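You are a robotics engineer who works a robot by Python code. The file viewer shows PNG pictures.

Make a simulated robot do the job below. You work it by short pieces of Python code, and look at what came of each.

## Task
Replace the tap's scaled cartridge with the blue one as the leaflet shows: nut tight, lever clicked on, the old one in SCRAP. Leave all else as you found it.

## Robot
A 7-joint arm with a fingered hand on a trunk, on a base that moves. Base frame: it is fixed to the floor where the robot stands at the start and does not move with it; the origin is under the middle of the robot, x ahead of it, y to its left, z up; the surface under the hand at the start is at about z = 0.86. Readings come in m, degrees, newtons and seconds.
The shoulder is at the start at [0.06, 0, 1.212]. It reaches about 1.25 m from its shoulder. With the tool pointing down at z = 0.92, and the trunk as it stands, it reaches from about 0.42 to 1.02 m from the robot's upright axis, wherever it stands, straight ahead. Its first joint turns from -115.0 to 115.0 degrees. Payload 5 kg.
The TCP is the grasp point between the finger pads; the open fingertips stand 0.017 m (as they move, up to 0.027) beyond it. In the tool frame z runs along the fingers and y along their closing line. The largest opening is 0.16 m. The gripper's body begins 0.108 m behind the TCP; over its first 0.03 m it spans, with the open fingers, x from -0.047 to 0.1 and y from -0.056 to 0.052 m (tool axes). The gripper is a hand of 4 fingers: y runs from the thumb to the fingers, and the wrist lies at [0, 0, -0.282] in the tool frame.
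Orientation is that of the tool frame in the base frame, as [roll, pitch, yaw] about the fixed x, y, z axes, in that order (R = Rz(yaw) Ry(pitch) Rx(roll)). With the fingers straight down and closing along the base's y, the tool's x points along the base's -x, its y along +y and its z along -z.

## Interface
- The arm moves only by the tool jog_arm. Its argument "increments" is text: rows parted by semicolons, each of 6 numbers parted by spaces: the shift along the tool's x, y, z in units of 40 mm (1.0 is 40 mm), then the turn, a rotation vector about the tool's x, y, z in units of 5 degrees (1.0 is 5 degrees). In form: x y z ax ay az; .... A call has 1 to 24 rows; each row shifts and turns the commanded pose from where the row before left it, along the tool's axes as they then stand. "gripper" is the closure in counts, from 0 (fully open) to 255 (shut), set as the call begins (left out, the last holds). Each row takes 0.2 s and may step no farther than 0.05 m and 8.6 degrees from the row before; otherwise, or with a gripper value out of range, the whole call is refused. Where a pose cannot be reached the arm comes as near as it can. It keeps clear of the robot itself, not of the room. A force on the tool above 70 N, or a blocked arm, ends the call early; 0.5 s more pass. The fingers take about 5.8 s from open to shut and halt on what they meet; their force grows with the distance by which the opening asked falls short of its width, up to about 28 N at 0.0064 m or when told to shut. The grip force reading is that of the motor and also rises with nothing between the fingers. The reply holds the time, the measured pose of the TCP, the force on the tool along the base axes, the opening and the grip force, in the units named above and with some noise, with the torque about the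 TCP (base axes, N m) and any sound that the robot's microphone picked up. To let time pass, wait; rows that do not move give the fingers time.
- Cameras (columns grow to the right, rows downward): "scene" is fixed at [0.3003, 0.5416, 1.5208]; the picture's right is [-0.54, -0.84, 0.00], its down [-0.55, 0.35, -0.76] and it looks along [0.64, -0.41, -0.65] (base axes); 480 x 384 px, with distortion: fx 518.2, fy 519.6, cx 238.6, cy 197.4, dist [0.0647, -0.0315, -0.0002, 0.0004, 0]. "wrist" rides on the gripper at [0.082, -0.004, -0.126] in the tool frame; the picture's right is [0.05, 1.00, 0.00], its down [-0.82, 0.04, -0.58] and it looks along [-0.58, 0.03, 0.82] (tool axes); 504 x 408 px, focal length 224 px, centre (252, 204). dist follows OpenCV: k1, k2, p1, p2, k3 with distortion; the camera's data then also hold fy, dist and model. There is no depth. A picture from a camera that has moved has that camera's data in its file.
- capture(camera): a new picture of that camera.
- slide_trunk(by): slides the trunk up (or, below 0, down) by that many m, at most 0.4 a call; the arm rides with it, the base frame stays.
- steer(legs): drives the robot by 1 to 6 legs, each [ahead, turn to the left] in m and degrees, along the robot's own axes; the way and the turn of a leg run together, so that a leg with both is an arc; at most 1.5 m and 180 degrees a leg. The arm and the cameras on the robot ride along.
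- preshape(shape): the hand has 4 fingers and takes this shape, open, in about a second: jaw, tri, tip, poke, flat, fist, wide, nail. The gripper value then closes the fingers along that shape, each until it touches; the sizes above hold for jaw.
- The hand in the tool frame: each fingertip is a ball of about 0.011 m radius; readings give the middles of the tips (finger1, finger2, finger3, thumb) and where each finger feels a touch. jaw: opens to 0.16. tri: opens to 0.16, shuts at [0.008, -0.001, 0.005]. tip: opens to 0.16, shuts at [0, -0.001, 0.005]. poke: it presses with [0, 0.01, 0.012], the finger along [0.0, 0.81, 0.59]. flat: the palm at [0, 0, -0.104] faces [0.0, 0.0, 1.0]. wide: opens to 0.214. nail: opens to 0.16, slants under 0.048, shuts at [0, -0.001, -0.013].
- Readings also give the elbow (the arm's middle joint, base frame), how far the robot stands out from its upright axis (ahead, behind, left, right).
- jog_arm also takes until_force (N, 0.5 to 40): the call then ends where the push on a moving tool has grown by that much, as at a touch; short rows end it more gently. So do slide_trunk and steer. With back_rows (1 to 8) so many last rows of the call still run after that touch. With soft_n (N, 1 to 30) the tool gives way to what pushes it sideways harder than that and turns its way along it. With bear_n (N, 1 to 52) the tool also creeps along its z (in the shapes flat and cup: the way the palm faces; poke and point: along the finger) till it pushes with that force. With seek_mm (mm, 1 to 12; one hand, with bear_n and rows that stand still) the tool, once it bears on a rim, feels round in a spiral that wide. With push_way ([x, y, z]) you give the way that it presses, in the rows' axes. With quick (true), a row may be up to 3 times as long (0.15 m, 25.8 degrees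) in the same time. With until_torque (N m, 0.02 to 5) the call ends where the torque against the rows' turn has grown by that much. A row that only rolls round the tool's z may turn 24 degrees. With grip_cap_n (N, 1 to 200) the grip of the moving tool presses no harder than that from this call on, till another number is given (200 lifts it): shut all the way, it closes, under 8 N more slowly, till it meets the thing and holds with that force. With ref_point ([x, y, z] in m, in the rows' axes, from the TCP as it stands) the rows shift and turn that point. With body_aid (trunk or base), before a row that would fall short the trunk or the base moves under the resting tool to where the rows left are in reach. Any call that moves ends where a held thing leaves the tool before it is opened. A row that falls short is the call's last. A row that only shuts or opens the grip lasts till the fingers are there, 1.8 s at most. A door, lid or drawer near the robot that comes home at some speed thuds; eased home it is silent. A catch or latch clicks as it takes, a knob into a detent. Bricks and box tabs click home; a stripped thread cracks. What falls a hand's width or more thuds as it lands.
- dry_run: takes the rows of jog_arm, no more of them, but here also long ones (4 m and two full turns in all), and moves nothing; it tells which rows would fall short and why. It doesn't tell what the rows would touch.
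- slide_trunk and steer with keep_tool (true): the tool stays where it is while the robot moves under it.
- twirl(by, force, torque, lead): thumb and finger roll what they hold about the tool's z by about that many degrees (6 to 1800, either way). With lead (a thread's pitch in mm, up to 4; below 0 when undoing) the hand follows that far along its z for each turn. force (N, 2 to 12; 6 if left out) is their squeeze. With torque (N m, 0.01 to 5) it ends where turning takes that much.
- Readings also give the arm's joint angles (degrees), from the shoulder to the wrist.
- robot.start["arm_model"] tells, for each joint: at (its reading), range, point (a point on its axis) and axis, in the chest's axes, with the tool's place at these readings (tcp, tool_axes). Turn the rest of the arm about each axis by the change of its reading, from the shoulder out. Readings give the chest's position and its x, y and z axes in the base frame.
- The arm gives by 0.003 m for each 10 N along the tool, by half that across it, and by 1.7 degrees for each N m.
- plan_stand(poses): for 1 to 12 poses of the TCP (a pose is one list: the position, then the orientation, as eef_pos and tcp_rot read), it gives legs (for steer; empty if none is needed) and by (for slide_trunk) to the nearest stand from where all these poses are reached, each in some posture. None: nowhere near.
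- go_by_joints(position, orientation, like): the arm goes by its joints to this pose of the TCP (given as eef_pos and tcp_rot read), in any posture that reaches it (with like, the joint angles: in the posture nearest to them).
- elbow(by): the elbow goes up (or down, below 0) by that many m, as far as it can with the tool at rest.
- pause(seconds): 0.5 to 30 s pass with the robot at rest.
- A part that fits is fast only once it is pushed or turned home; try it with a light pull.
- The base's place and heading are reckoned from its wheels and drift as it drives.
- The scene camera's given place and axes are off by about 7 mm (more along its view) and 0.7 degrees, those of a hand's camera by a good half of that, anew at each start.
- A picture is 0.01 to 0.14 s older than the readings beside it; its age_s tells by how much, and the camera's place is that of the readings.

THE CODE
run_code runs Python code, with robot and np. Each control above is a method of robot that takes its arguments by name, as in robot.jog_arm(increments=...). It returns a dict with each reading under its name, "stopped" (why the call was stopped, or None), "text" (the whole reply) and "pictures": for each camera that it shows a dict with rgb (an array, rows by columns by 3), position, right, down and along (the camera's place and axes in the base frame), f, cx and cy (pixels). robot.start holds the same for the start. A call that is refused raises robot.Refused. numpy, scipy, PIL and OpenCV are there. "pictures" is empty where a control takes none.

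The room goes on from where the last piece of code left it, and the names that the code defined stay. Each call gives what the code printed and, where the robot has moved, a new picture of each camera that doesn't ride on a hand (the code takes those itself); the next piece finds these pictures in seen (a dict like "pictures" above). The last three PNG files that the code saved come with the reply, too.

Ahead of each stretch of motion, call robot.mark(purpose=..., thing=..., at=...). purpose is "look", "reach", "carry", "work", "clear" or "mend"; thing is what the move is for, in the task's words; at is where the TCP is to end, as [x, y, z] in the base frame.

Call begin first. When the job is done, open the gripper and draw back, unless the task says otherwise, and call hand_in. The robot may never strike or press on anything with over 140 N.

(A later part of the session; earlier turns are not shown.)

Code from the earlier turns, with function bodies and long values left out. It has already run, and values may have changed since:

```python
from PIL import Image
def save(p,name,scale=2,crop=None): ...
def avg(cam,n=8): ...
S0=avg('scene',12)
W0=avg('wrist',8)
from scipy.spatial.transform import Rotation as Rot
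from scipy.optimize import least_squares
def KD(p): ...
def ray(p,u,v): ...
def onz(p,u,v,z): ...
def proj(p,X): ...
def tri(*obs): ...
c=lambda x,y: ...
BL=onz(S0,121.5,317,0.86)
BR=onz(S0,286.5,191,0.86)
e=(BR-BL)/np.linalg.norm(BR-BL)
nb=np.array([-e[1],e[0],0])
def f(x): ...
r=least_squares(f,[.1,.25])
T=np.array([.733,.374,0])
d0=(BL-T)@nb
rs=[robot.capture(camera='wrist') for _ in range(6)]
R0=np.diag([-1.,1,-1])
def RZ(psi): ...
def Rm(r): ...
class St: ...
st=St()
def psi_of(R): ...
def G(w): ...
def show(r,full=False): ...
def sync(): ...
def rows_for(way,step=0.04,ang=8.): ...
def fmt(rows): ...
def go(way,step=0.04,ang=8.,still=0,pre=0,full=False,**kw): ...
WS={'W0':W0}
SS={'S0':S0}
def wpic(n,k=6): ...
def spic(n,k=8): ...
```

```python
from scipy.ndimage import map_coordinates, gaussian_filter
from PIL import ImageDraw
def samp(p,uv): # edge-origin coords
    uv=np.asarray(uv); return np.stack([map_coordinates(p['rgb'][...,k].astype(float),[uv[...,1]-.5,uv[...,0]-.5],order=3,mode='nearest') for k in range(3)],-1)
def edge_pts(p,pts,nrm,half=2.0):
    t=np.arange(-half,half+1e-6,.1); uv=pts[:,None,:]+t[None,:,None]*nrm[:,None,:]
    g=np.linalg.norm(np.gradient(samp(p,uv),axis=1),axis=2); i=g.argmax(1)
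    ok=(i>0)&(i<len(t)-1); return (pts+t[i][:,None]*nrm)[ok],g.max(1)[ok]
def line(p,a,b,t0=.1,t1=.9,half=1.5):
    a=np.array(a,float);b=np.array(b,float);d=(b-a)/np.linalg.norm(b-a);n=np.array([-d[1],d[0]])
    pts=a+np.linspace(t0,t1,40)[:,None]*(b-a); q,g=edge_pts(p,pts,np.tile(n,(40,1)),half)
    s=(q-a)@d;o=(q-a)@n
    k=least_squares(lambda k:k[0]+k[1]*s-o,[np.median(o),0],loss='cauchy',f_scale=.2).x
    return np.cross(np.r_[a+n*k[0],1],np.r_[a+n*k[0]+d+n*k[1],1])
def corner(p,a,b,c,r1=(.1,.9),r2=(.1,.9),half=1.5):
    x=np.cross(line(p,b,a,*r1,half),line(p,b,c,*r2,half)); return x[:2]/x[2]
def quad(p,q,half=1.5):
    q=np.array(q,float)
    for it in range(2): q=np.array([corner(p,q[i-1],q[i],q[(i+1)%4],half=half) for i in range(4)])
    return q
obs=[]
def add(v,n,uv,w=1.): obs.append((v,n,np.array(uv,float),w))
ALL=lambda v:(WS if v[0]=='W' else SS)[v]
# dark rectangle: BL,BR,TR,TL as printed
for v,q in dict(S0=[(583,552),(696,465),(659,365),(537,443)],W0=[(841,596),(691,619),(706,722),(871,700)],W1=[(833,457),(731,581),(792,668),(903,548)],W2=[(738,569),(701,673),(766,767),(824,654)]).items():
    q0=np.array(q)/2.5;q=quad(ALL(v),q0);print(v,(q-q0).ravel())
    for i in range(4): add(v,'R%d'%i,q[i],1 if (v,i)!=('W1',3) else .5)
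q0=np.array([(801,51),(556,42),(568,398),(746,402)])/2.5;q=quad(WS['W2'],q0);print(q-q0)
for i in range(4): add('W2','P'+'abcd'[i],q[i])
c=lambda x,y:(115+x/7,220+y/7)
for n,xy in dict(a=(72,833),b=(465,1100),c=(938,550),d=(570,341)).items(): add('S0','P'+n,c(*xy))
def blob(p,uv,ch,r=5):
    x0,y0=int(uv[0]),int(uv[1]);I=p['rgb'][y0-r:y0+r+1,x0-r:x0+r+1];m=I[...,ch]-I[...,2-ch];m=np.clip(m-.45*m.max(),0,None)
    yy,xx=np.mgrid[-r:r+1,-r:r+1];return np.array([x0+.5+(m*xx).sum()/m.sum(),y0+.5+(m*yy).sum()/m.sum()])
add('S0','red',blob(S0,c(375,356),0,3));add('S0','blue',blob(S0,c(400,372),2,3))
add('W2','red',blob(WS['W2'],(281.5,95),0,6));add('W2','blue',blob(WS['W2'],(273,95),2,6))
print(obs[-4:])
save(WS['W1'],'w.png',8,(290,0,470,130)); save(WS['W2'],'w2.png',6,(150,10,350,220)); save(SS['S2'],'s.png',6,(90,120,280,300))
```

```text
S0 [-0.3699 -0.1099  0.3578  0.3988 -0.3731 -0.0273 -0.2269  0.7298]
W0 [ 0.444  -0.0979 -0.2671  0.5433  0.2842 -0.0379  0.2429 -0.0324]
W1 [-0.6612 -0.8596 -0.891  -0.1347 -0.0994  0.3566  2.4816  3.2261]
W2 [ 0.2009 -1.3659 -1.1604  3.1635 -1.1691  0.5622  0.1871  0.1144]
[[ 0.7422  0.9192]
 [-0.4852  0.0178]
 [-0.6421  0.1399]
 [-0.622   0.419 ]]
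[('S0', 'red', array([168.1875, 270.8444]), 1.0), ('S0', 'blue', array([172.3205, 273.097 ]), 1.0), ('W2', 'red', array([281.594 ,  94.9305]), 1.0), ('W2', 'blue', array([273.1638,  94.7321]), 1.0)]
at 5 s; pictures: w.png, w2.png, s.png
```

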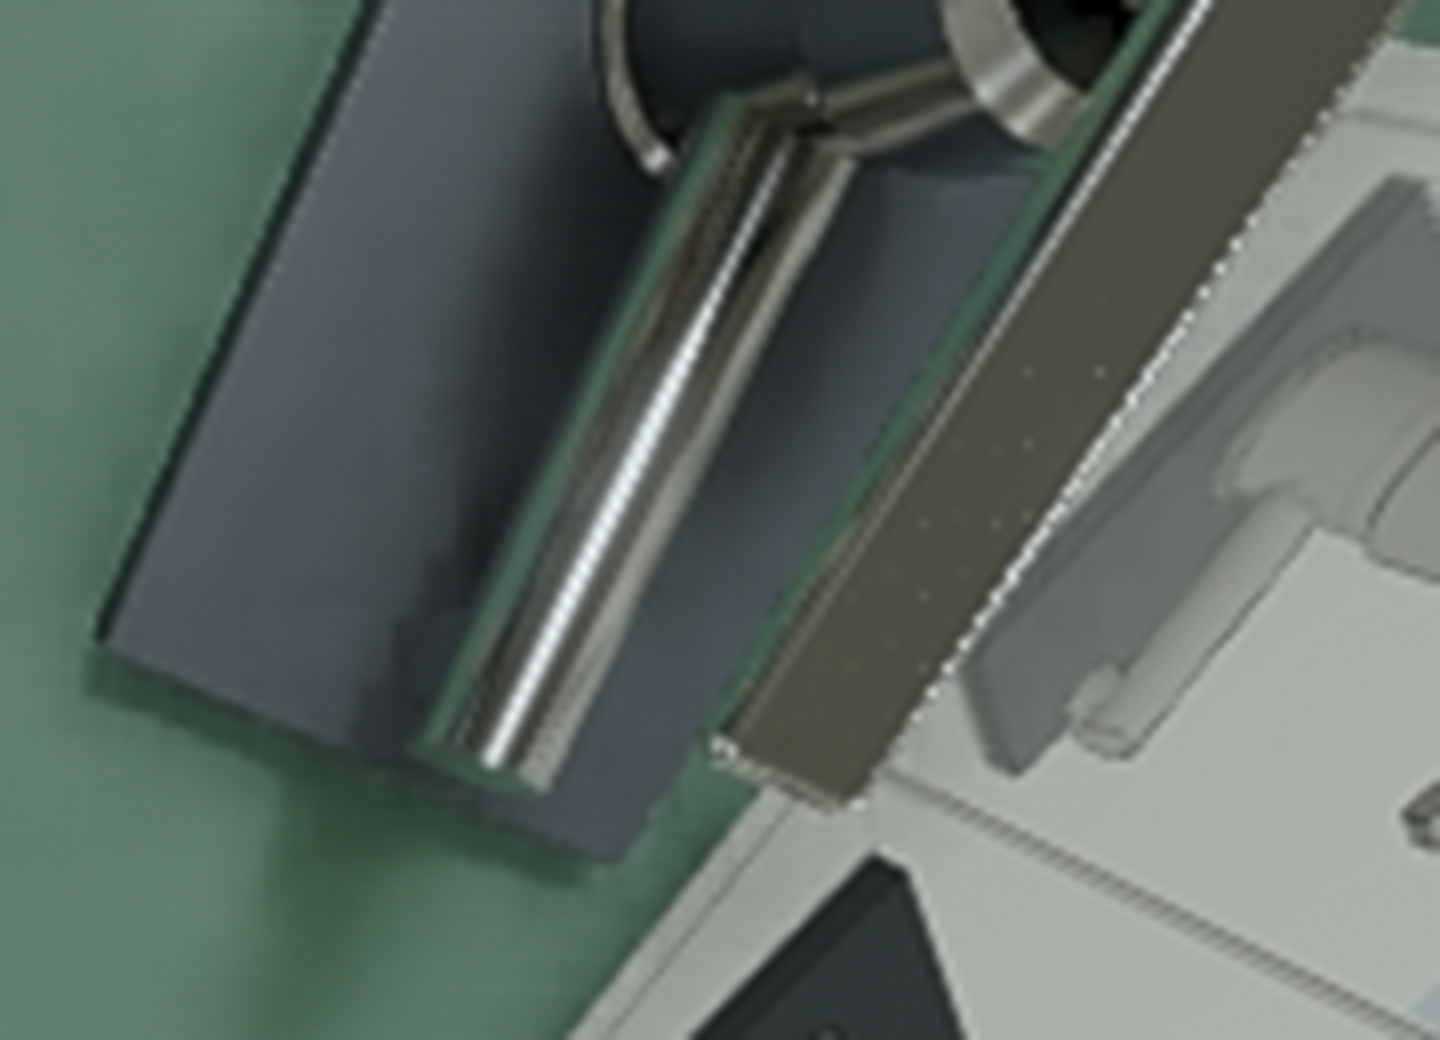

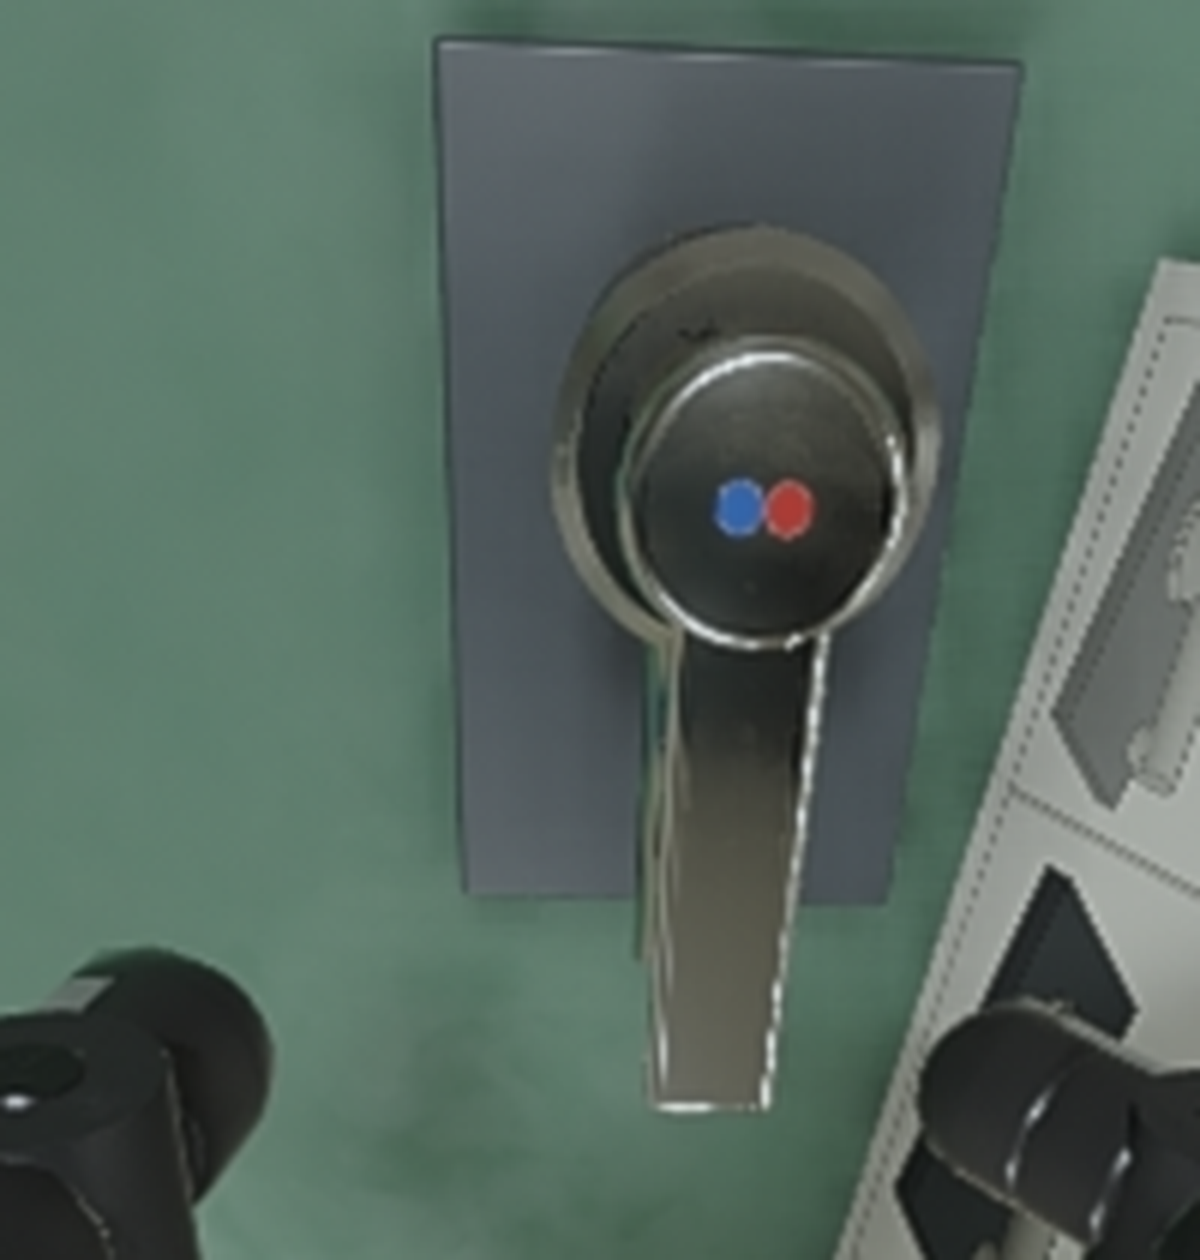

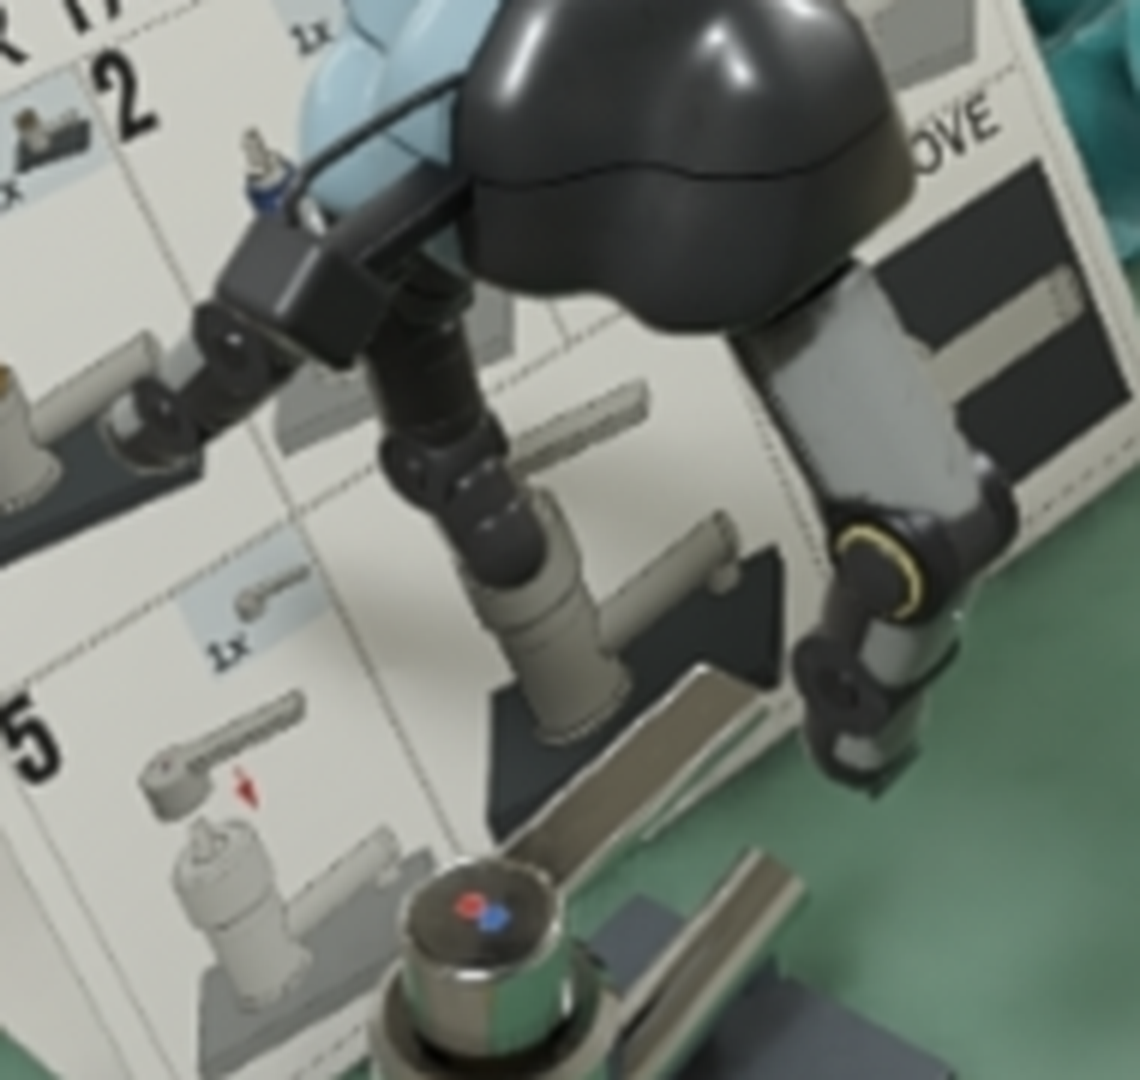

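```python
w1=lambda x,y:(290+x/8,y/8); w2=lambda x,y:(150+x/6,10+y/6)
add('W1','Pc',w1(108,645));add('W1','Pd',w1(615,865))
add('W1','K',w1(876,852));add('W2','K',w2(1050,863));add('S0','K',(90+495/6,120+840/6),.4)
add('W1','tip',w1(782,782),.5);add('W2','tip',w2(709,1108),.5);add('S0','tip',c(684,96),.5)
add('W2','LBL',corner(WS['W2'],(274,270),(343.5,53),(500,78),(.03,.4),(.05,.9)))
add('S0','LBL',c(45,688),.5)
add('W2','LBR',corner(WS['W2'],(343.5,53),(273,270.5),(344,362),(.02,.25),(.15,.45)))
add('W1','LBR',corner(WS['W1'],(388,98),(283,229.5),(338,311),(.03,.5),(.15,.8)))
add('W0','LBR',corner(WS['W0'],(356,227),(268,241),(284,352),(.05,.9),(.02,.3)))
add('S0','LBR',(287,191.3),.5)
def dark(p,uv,r=5):
    x0,y0=int(uv[0]),int(uv[1]);I=p['rgb'][y0-r:y0+r+1,x0-r:x0+r+1].mean(2);m=np.median(I)-I;m=np.clip(m-.5*m.max(),0,None)
    yy,xx=np.mgrid[-r:r+1,-r:r+1];return np.array([x0+.5+(m*xx).sum()/m.sum(),y0+.5+(m*yy).sum()/m.sum()])
for v,uv in dict(S0=(314.5,174.5),W0=(235,243),W1=(261,251),W2=(261,290)).items(): add(v,'small',dark(ALL(v),uv),.5)
for v,uv in dict(S0=(240,187),W0=(321.5,262),W1=(333,218),W2=(304.6,260.5)).items(): add(v,'lred',blob(ALL(v),uv,0,2),.7)
def sheet(items,name,r=10,s=8,cols=8):
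    im=Image.new('RGB',(cols*2*r*s,-(-len(items)//cols)*2*r*s))
    for k,(v,n,uv,*_) in enumerate(items):
        x0,y0=int(uv[0])-r,int(uv[1])-r
        t=Image.fromarray(ALL(v)['rgb'].astype(np.uint8)).crop((x0,y0,x0+2*r,y0+2*r)).resize((2*r*s,2*r*s),Image.BICUBIC);d=ImageDraw.Draw(t)
        x,y=(uv[0]-x0)*s,(uv[1]-y0)*s;d.ellipse([x-2,y-2,x+2,y+2],outline='magenta');d.text((2,2),v+' '+n,fill='yellow');im.paste(t,(k%cols*2*r*s,k//cols*2*r*s))
    im.save(name)
sheet(obs,'c.png')
def corr(p,x):
    M=np.array([p['right'],p['down'],p['along']]).T;U,_,V=np.linalg.svd(M);M=U@V
    q=dict(p);q['position']=p['position']+M@x[:3];M=M@Rot.from_rotvec(x[3:6]).as_matrix();q['right'],q['down'],q['along']=M.T;return q
cal={'W':np.zeros(6),'S':np.zeros(6)}; per={}
def C(v): 
    q=corr(ALL(v),cal[v[0]]); return corr(q,per[v]) if v in per else q
known=[]
def BA(extra=None,verbose=True):
    names=sorted({o[1] for o in obs}); views=sorted({o[0] for o in obs if o[0][0]=='W'})
    X0=[tri(*[(C(v),*uv) for v,n,uv,w in obs if n==m])[0] for m in names]
    def unpack(x):
        cal['W']=x[:6];cal['S']=x[6:12]
        for i,v in enumerate(views): per[v]=x[12+6*i:18+6*i]
        return dict(zip(names,x[12+6*len(views):].reshape(-1,3)))
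    def f(x):
        X=unpack(x);cs={v:C(v) for v in {o[0] for o in obs}|{o[0] for o in known}}
        r=[(proj(cs[v],X[n])[0]-uv)*w/.3 for v,n,uv,w in obs]+[(proj(cs[v],P)[0]-uv)*w/.3 for v,P,uv,w in known]
        r+=[x[:3]/.003,x[3:6]/.006,x[6:9]/.007,x[9:12]/.01]
        for v in views: r+=[per[v][:3]/.0003,per[v][3:]/.001]
        r+=[[(X['P'+k][2]-X['Pa'][2])/.0003 for k in 'bcd'],[(X['red'][2]-X['blue'][2])/.0002]]
        if extra: r+=[extra(X)]
        return np.concatenate(r)
    s=least_squares(f,np.r_[cal['W'],cal['S'],np.zeros(6*len(views)),np.ravel(X0)],loss='soft_l1',x_scale=.001);X=unpack(s.x)
    sd=np.sqrt(np.diag(np.linalg.inv(s.jac.T@s.jac)))
    print(cal,'\nsd',sd[:12])
    for i,n in enumerate(names): print(n,X[n],sd[12+6*len(views)+3*i:][:3],*([ (v,np.round(proj(C(v),X[n])[0]-uv,1).tolist()) for v,m,uv,w in obs if m==n] if verbose else []))
    return X
X=BA()
```

```text
{'W': array([-0.0035, -0.0009,  0.0012, -0.0003,  0.0008,  0.0067]), 'S': array([-0.0009, -0.0056, -0.0127,  0.0076, -0.0019, -0.002 ])} 
sd [0.0023 0.0026 0.003  0.0039 0.0038 0.0047 0.0042 0.0049 0.006  0.0052
 0.0041 0.0052]
K [0.8619 0.3188 0.8852] [0.0018 0.0019 0.0041] ('W1', [0.0, -0.1]) ('W2', [0.1, 0.2]) ('S0', [0.0, 1.2])
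LBL [0.8168 0.4318 0.8618] [0.0024 0.0025 0.0047] ('W2', [0.1, -0.0]) ('S0', [0.4, 0.1])
LBR [0.9309 0.0264 0.8605] [0.0011 0.0014 0.0046] ('W2', [-0.1, 0.0]) ('W1', [0.1, -0.1]) ('W0', [-0.0, 0.0]) ('S0', [-0.1, -0.0])
Pa [0.772  0.4439 0.8724] [0.0024 0.0026 0.004 ] ('W2', [-0.3, -0.0]) ('S0', [-0.5, -0.3])
Pb [0.6707 0.4019 0.8725] [0.0026 0.0025 0.004 ] ('W2', [0.2, 0.0]) ('S0', [0.2, 0.3])
Pc [0.7358 0.2466 0.8724] [0.0021 0.0019 0.004 ] ('W2', [0.6, -0.4]) ('S0', [0.2, -0.5]) ('W1', [-0.3, -0.1])
Pd [0.8359 0.2879 0.8723] [0.0019 0.0018 0.004 ] ('W2', [-0.6, 0.0]) ('S0', [-0.0, 0.0]) ('W1', [0.4, 0.1])
R0 [0.8986 0.1763 0.8785] [0.0012 0.0014 0.0043] ('S0', [-0.1, 0.1]) ('W0', [0.2, -0.0]) ('W1', [-0.3, 0.2]) ('W2', [0.1, -0.1])
R1 [0.936  0.0445 0.8777] [0.0011 0.0013 0.0045] ('S0', [-0.1, -0.1]) ('W0', [-0.0, -0.0]) ('W1', [-0.0, -0.1]) ('W2', [-0.0, 0.0])
R2 [0.9784 0.056  0.9546] [0.0011 0.0013 0.0042] ('S0', [-0.0, 0.1]) ('W0', [-0.0, 0.1]) ('W1', [0.0, 0.0]) ('W2', [-0.1, 0.0])
R3 [0.9413 0.1872 0.9556] [0.0011 0.0014 0.004 ] ('S0', [0.3, -0.1]) ('W0', [-0.1, -0.0]) ('W1', [4.6, -4.7]) ('W2', [0.0, 0.0])
blue [0.7385 0.3709 1.0048] [0.0022 0.0021 0.0038] ('S0', [-0.2, -0.1]) ('W2', [-0.1, 0.0])
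lred [0.9336 0.1393 0.9195] [0.0012 0.0013 0.0042] ('S0', [-0.0, 0.1]) ('W0', [-0.0, 0.1]) ('W1', [0.0, 0.0]) ('W2', [-0.0, 0.0])
red [0.7445 0.3735 1.0048] [0.0022 0.0021 0.0038] ('S0', [0.1, 0.1]) ('W2', [0.1, 0.0])
small [ 0.9383 -0.0515  0.8623] [0.0019 0.002  0.005 ] ('S0', [0.0, 0.0]) ('W0', [0.0, 0.3]) ('W1', [-0.1, 0.1]) ('W2', [-0.1, -0.3])
tip [0.7784 0.2848 1.    ] [0.0019 0.0018 0.0036] ('W1', [-0.0, -0.1]) ('W2', [0.1, 0.3]) ('S0', [-0.1, 0.2])
at 5 s; pictures: c.png
```

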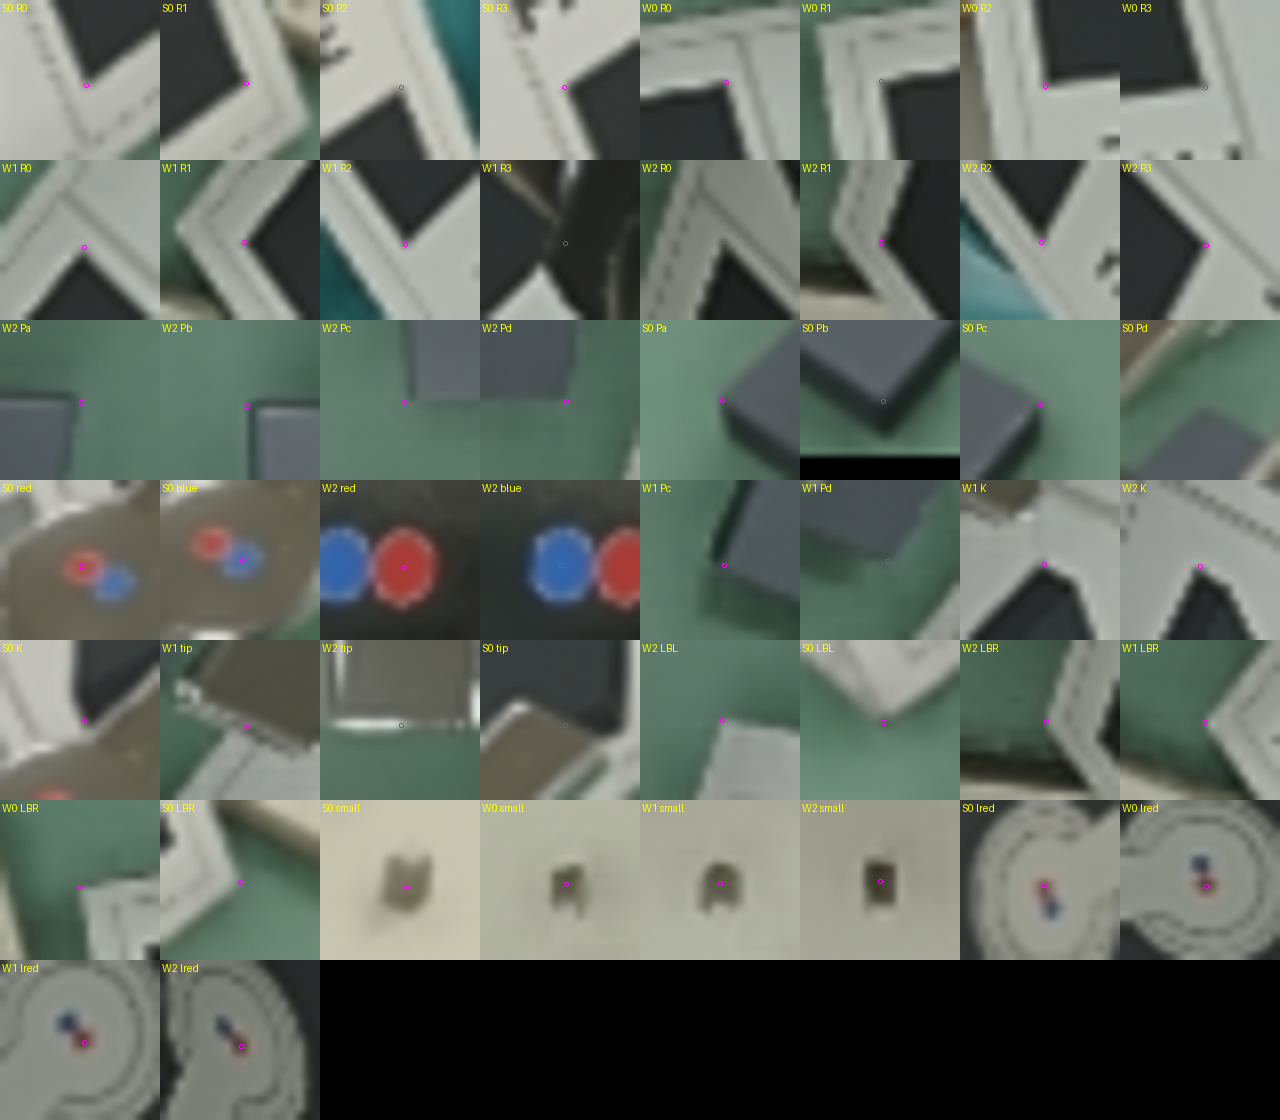

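```python
obs=[o for o in obs if (o[0],o[1]) not in[('W1','R3'),('S0','K')] and not(o[0]=='W2' and o[1][0]=='P')]
for n,xy in dict(a=(1023,62),b=(435,37),c=(463,892),d=(888,905)).items(): add('W2','P'+n,w2(*xy),.7)
def tips(r): return np.array(r['eef_pos'])+np.array(r['fingertips'])@Rm(r).T
def ball(p,c,r=.011,n=36):
    d=c-p['position'];L=np.linalg.norm(d);d/=L;a=np.cross(d,p['down']);a/=np.linalg.norm(a);b=np.cross(d,a);t=np.linspace(0,2*np.pi,n,endpoint=False)[:,None]
    return c+(a*np.cos(t)+b*np.sin(t))*r/np.sqrt(1-r*r/L/L)
def circ(c,r,n=48,R=np.eye(3)):
    t=np.linspace(0,2*np.pi,n,endpoint=False);return np.array(c)+np.c_[r*np.cos(t),r*np.sin(t),0*t]@R.T
def over(p,sets,name,crop,s=6,gam=1.):
    im=Image.fromarray((255*(p['rgb']/255.)**gam).astype(np.uint8)).crop(crop);im=im.resize((im.width*s,im.height*s),Image.BICUBIC);d=ImageDraw.Draw(im)
    for P,col in zip(sets,['magenta','yellow','cyan','red','lime','white','orange']*4):
        for u,v in proj(p,P): x,y=(u-crop[0])*s,(v-crop[1])*s;d.ellipse([x-1.3,y-1.3,x+1.3,y+1.3],fill=col)
    if name: im.save(name)
    return im
def stack(ims,name,hor=False):
    if hor:
        o=Image.new('RGB',(sum(i.width for i in ims),max(i.height for i in ims)));y=0
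        for i in ims:o.paste(i,(y,0));y+=i.width
    else:
        o=Image.new('RGB',(max(i.width for i in ims),sum(i.height for i in ims)));y=0
        for i in ims:o.paste(i,(0,y));y+=i.height
    o.save(name)
X=BA(verbose=False)
stack([over(C(v),[ball(C(v),t) for t in tips(WS[v]['r'])],None,(90,150,420,230),5,.6) for v in('W0','W1','W2')],'w.png')
over(C('S2'),[ball(C('S2'),t) for t in tips(SS['S2']['r'])],'s.png',(90,150,280,280),7,.7);
```

```text
{'W': array([-0.0023, -0.0005,  0.0012, -0.003 , -0.0014,  0.004 ]), 'S': array([-0.0012, -0.0038, -0.013 ,  0.0105, -0.0018, -0.0041])} 
sd [0.0021 0.0025 0.003  0.0041 0.0037 0.0044 0.0041 0.0046 0.006  0.0051
 0.004  0.0049]
K [0.8626 0.318  0.8852] [0.0017 0.0019 0.004 ]
LBL [0.8176 0.4309 0.8608] [0.0023 0.0025 0.0047]
LBR [0.9311 0.0266 0.8626] [0.0012 0.0014 0.0046]
Pa [0.7717 0.4433 0.8719] [0.0023 0.0026 0.0039]
Pb [0.6715 0.4014 0.872 ] [0.0025 0.0025 0.0039]
Pc [0.7369 0.246  0.8719] [0.002  0.0019 0.0039]
Pd [0.8368 0.2873 0.8719] [0.0018 0.0018 0.0039]
R0 [0.8988 0.1761 0.8799] [0.0011 0.0014 0.0043]
R1 [0.9362 0.0447 0.8797] [0.0011 0.0013 0.0045]
R2 [0.9785 0.0564 0.9563] [0.0011 0.0013 0.0041]
R3 [0.9413 0.1877 0.9569] [0.0011 0.0013 0.004 ]
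blue [0.7396 0.3702 1.0036] [0.0021 0.0021 0.0037]
lred [0.9338 0.1394 0.9209] [0.0012 0.0013 0.0042]
red [0.7457 0.3729 1.0036] [0.0021 0.0021 0.0037]
small [ 0.9385 -0.051   0.8648] [0.0019 0.002  0.005 ]
tip [0.7792 0.2845 1.0003] [0.0018 0.0018 0.0035]
at 5 s; pictures: w.png, s.png
```

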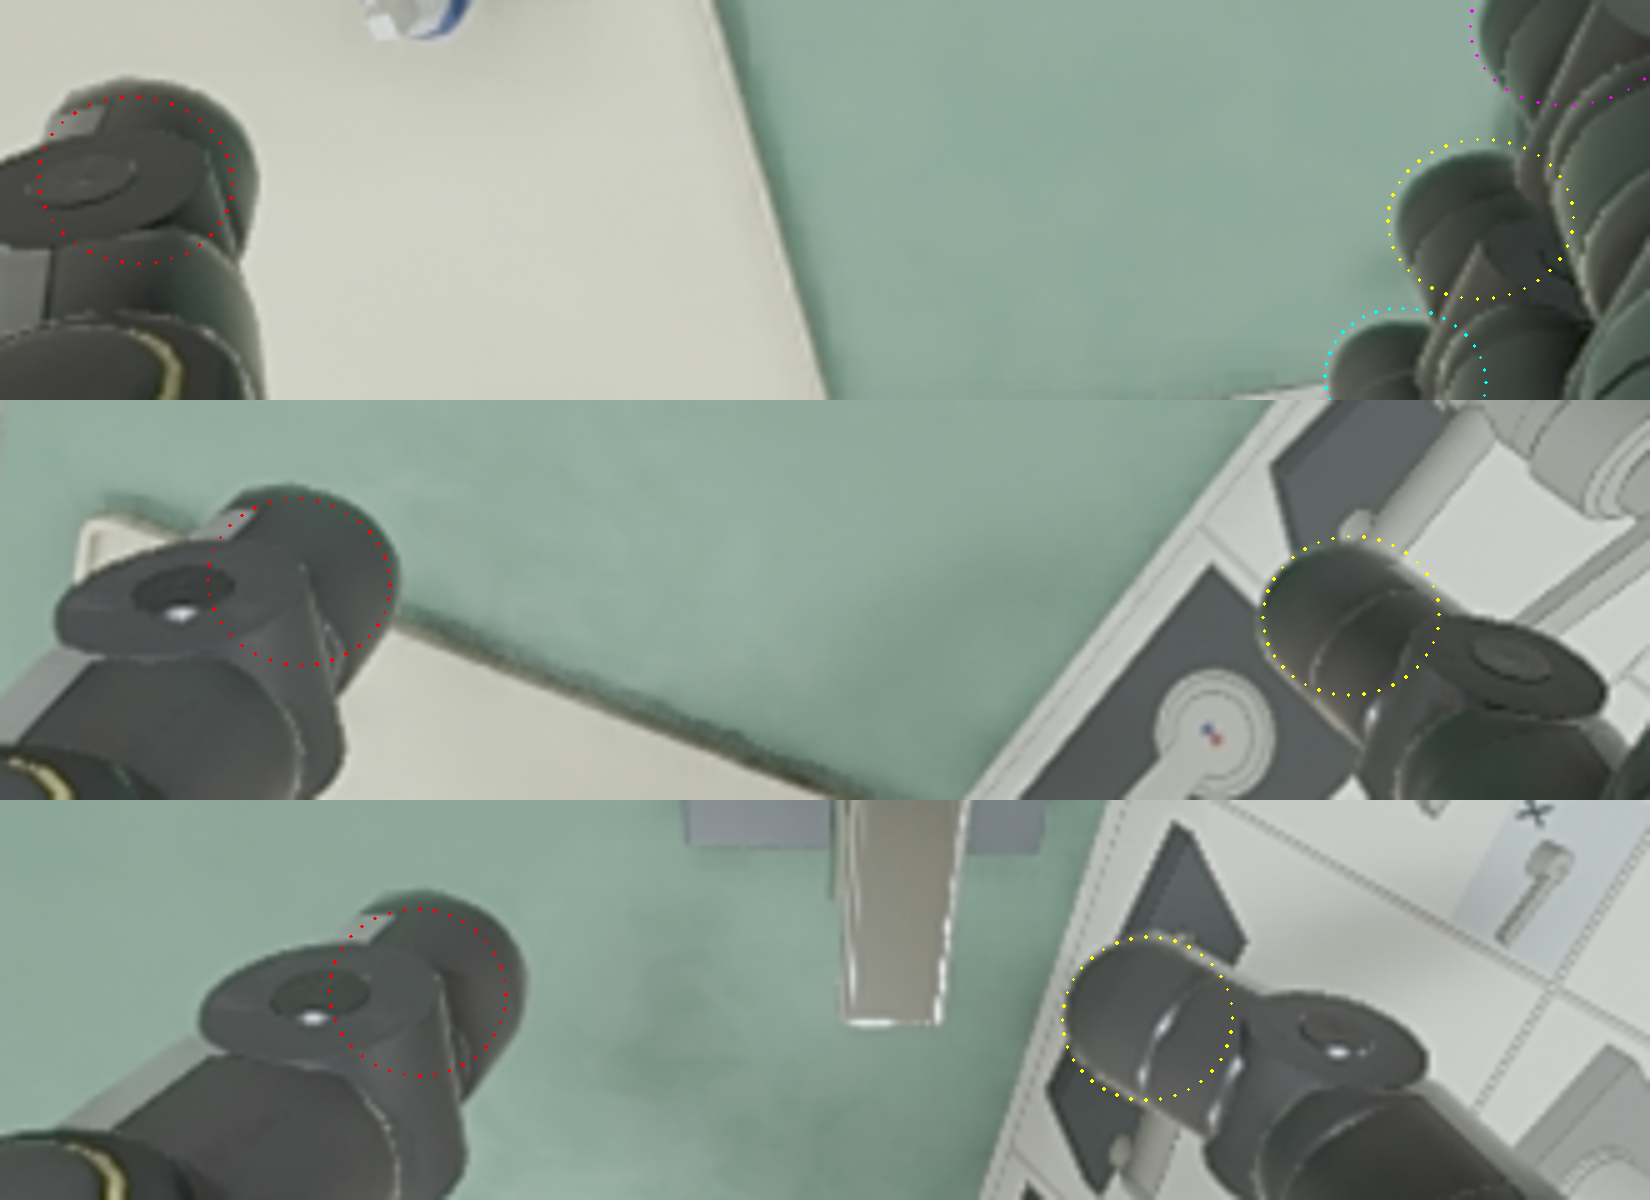

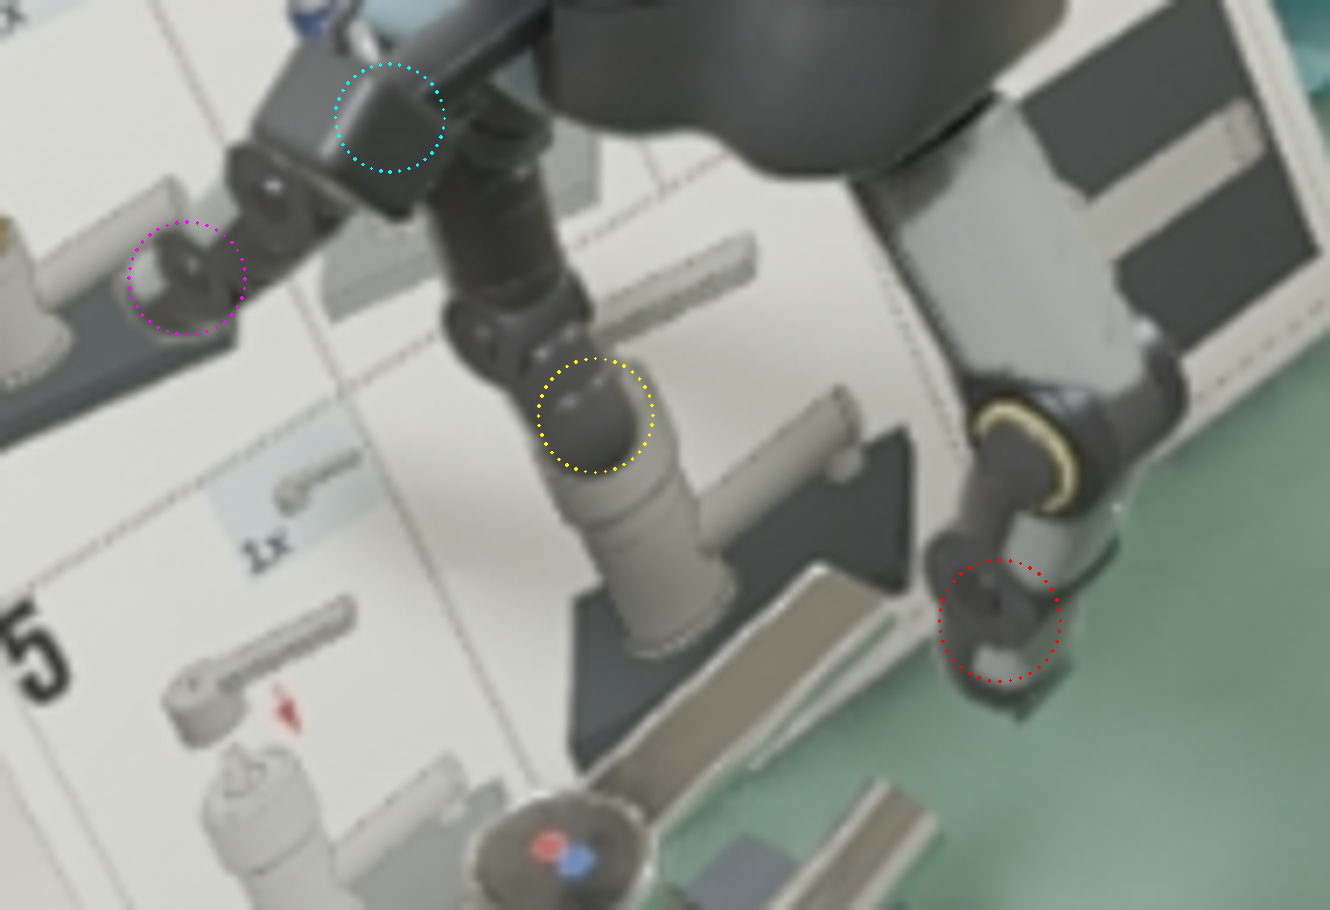

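```python
AX=(X['red']+X['blue'])[:2]/2; print(AX)
A=lambda z:np.r_[AX,z]
sets=[circ(A(1.002),.018),circ(A(.980),.018),circ(A(.974),.028),circ(A(.942),.028),circ(A(.874),.028)]
stack([over(C('S0'),sets,None,(140,250,220,355),10,.7),over(C('W2'),sets,None,(230,35,320,140),10,.7)],'s.png',True)
```

```text
[0.7426 0.3716]
at 5 s; pictures: s.png
```

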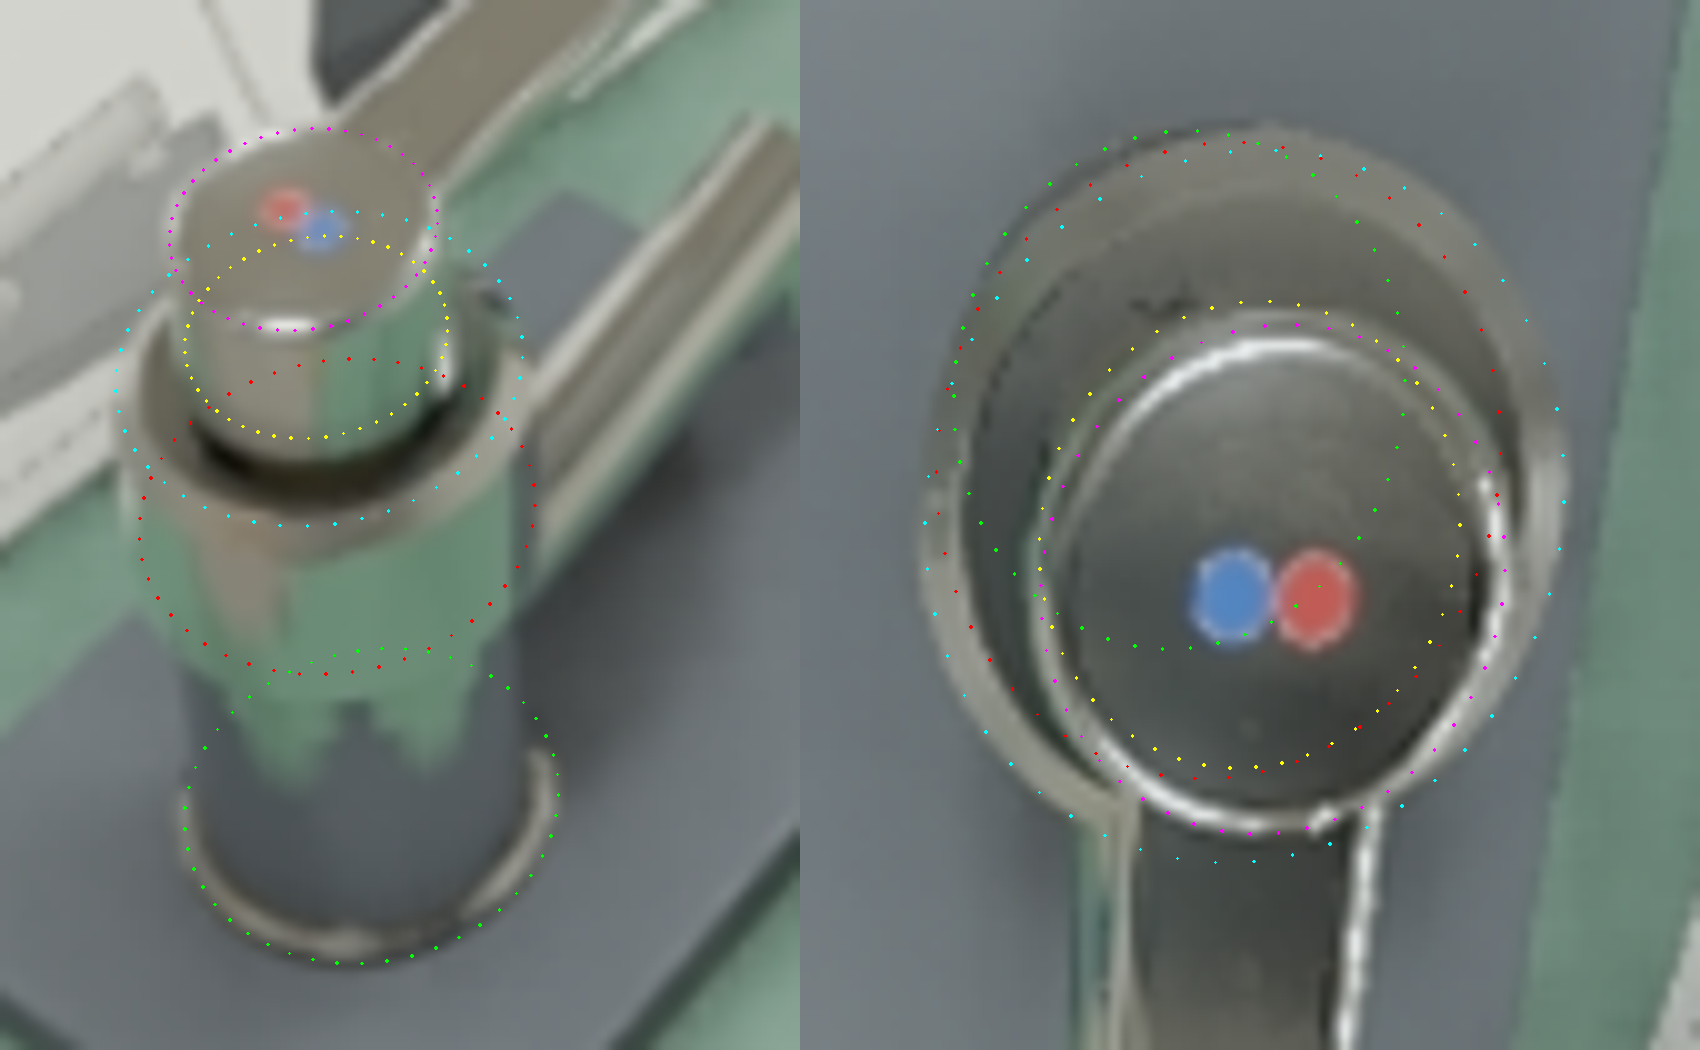

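```python
PSI=-67.2
robot.mark(purpose='reach',thing='lever',at=A(.997).tolist())
go([(A(1.035),PSI),(A(.997),PSI,.02)],gripper=G(0.062),still=1)
wpic('W3');spic('S3')
sets=[circ(A(1.002),.0185),circ(A(.976),.0185),circ(A(.968),.029),circ(A(.938),.029)]+[ball(C('W3'),t) for t in tips(st.r)[[1,3]]]
over(C('W3'),sets,'w.png',(130,60,380,280),6,.7);
```

```text
time_s: 6.0 | eef_pos: [0.742, 0.3719, 0.9986] | tcp_rot: [180.0, 0.1, 112.7] | force: [-1.0, 0.4, 0.0] | ft_torque: [-0.05, 0.02, -0.01] | width: 0.0616 | gripper_force: 0.0 | fingertips: [[0.0303, 0.1233, -0.0144], [0.0002, 0.0411, 0.0054], [-0.03, 0.1249, -0.0149], [0.0001, -0.0444, 0.0042]] | joint angles: [-22.2, 46.1, 10.1, 82.3, -9.1, 52.3, 12.1] | joints allow a turn about the tool's z of: [200.0, -210.0] | psi -67.3 | stopped None
  err mm [-0.629   0.3463  1.6   ]
at 6 s; pictures: scene, w.png
```

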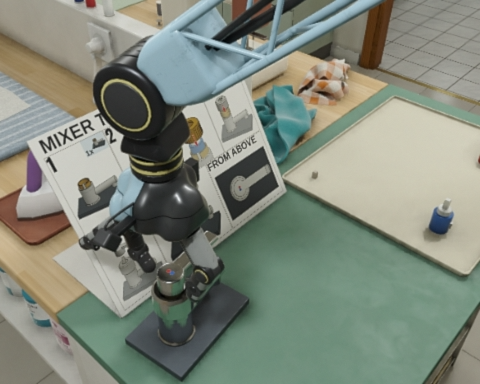

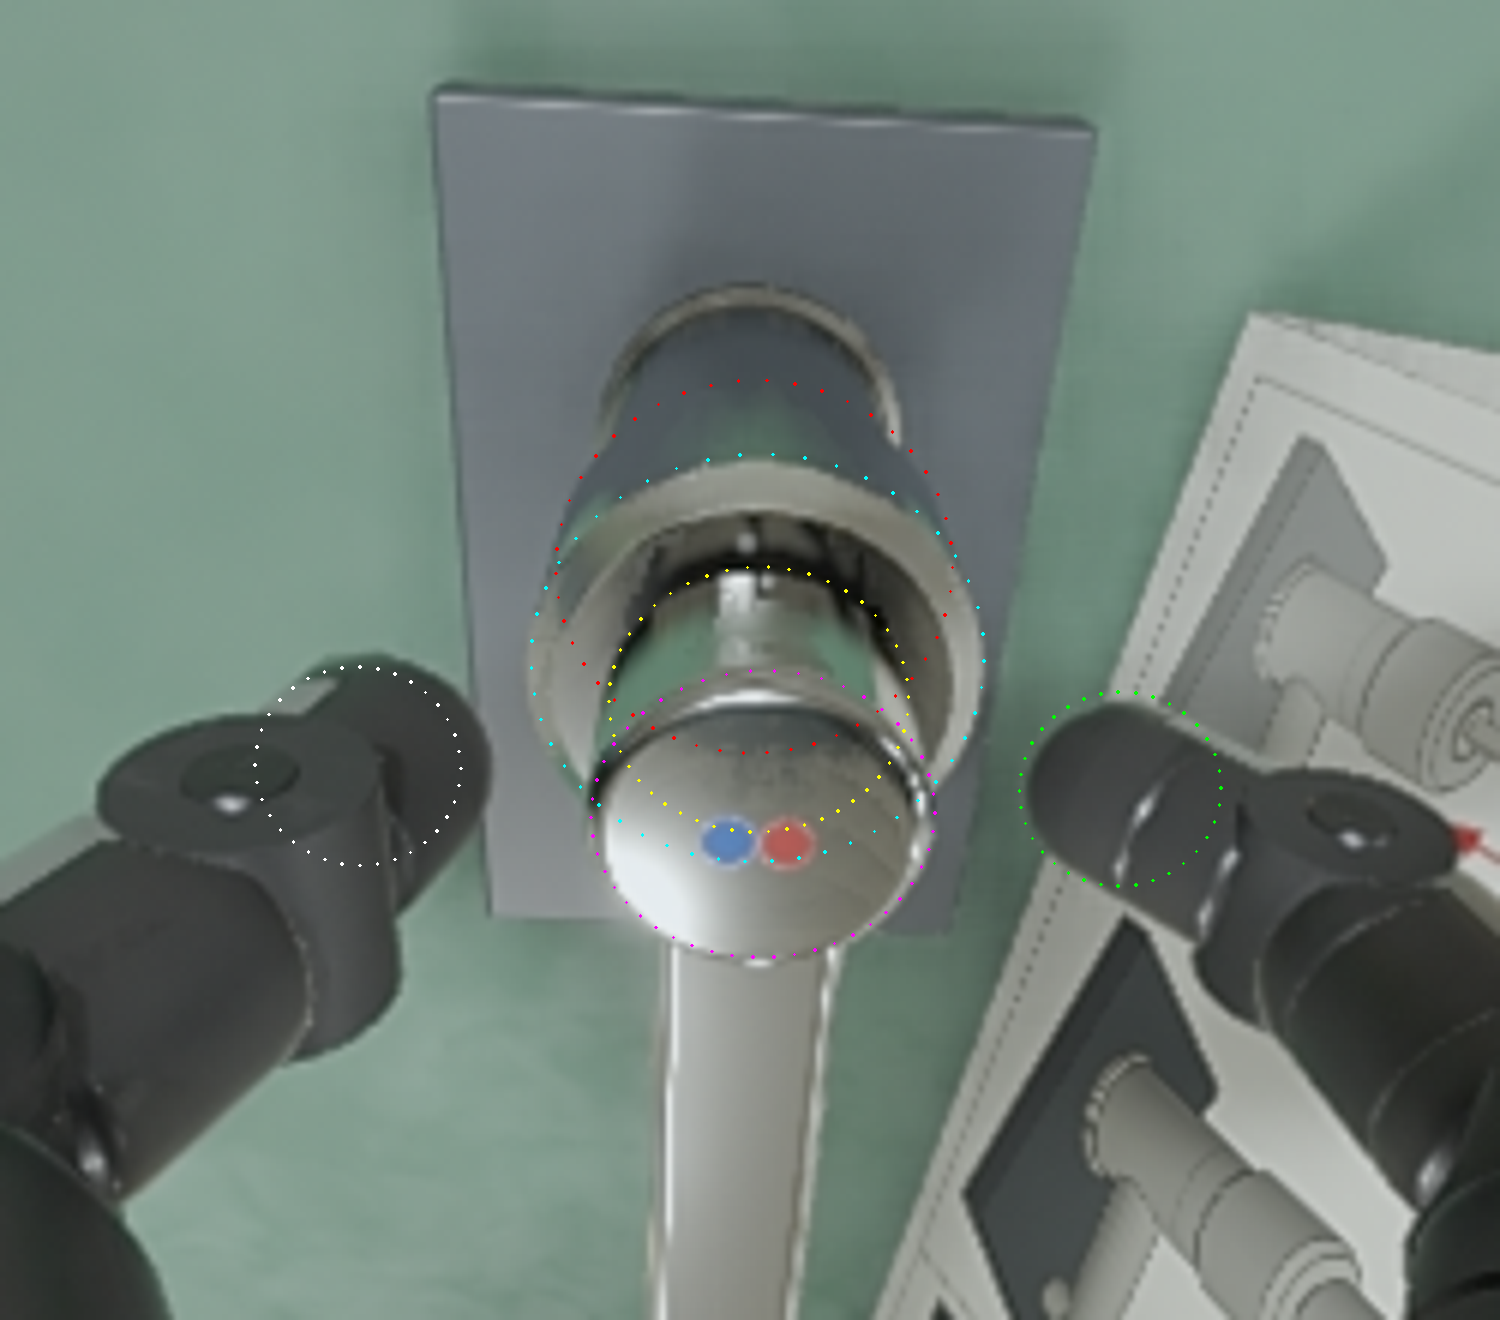

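```python
w3=lambda x,y:(130+x/6,60+y/6)
for n,xy in dict(Pa=(1097,131),Pb=(431,95),Pc=(489,915),Pd=(950,935),LBL=(1251,311),K=(1126,913)).items(): add('W3',n,w3(*xy),.6)
add('W3','red',blob(WS['W3'],w3(786,843),0,6));add('W3','blue',blob(WS['W3'],w3(728,841),2,6))
X=BA(verbose=False); AX=(X['red']+X['blue'])[:2]/2; print(AX)
go([(A(.9945),PSI)],gripper=255,still=8,full=True)
wpic('W4');spic('S4')
sets=[circ(A(1.002),.0185),circ(A(.976),.0185)]+[ball(C('W4'),t) for t in tips(st.r)[[1,3]]]
over(C('W4'),sets,'w.png',(130,60,380,280),5,.7);
```

```text
{'W': array([-0.0018,  0.0006,  0.0021, -0.0051, -0.0015,  0.0027]), 'S': array([-0.0018, -0.0034, -0.0069,  0.013 , -0.0007, -0.0054])} 
sd [0.002  0.0024 0.0033 0.0038 0.0035 0.0032 0.0039 0.0038 0.0047 0.0043
 0.0038 0.004 ]
K [0.8625 0.3163 0.8876] [0.0015 0.0016 0.0039]
LBL [0.8177 0.4283 0.8636] [0.0019 0.0018 0.0044]
LBR [0.9309 0.027  0.8657] [0.0012 0.0014 0.0044]
Pa [0.7724 0.4406 0.8744] [0.0018 0.0019 0.0038]
Pb [0.673  0.399  0.8745] [0.002  0.002  0.0038]
Pc [0.7378 0.2447 0.8744] [0.0017 0.0017 0.0038]
Pd [0.8372 0.2858 0.8744] [0.0015 0.0016 0.0038]
R0 [0.8987 0.1755 0.8826] [0.0011 0.0014 0.0042]
R1 [0.936  0.0449 0.8826] [0.0011 0.0013 0.0043]
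R2 [0.9781 0.0568 0.9587] [0.0011 0.0013 0.0041]
R3 [0.9408 0.1872 0.9591] [0.001  0.0014 0.004 ]
blue [0.7405 0.3685 1.0047] [0.0018 0.0018 0.0036]
lred [0.9335 0.1391 0.9234] [0.0012 0.0013 0.0042]
red [0.7464 0.3711 1.0048] [0.0018 0.0018 0.0036]
small [ 0.9383 -0.0502  0.868 ] [0.0019 0.0019 0.0048]
tip [0.7799 0.2832 1.0015] [0.0016 0.0016 0.0037]
[0.7435 0.3698]
time_s: 8.2
eef_pos: [0.7431, 0.3687, 0.9947]
tcp_rot: [180.0, 0.1, 112.7]
force: [-2.0, -1.3, 0.7]
mean force: [-0.73, -0.58, -0.05]
ft_torque: [0.0, 0.01, 0.01]
width: 0.0333
gripper_force: 27.7
shape: tip
fingertips: [[0.0301, 0.1098, -0.0033], [0.0001, 0.0243, 0.0046], [-0.0305, 0.112, -0.0042], [-0.0001, -0.0283, 0.0029]]
touch: [-, [0.0004, 0.0173, 0.0049], -, [0.0013, -0.0185, 0.0032]]
joint angles: [-22.0, 46.2, 10.1, 82.6, -9.1, 51.9, 11.9]
elbow: [0.4164, 0.1529, 1.5275]
joints allow a turn about the tool's z of: [200.0, -210.0]
trunk travel left (down, up): [-0.567, 0.423]
robot x, y, heading: [0.0018, 0.0008, 0.0]
stands out: [0.874, 0.31, 0.47, 0.35]
chest position: [0.0001, 0.0001, 1.2113]
chest axes: [[1.0, -0.0001, -0.0001], [0.0001, 1.0, -0.0002], [0.0001, 0.0002, 1.0]]
  err mm [-0.3801 -1.1103  0.2   ]
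at 8 s; pictures: scene, w.png
```

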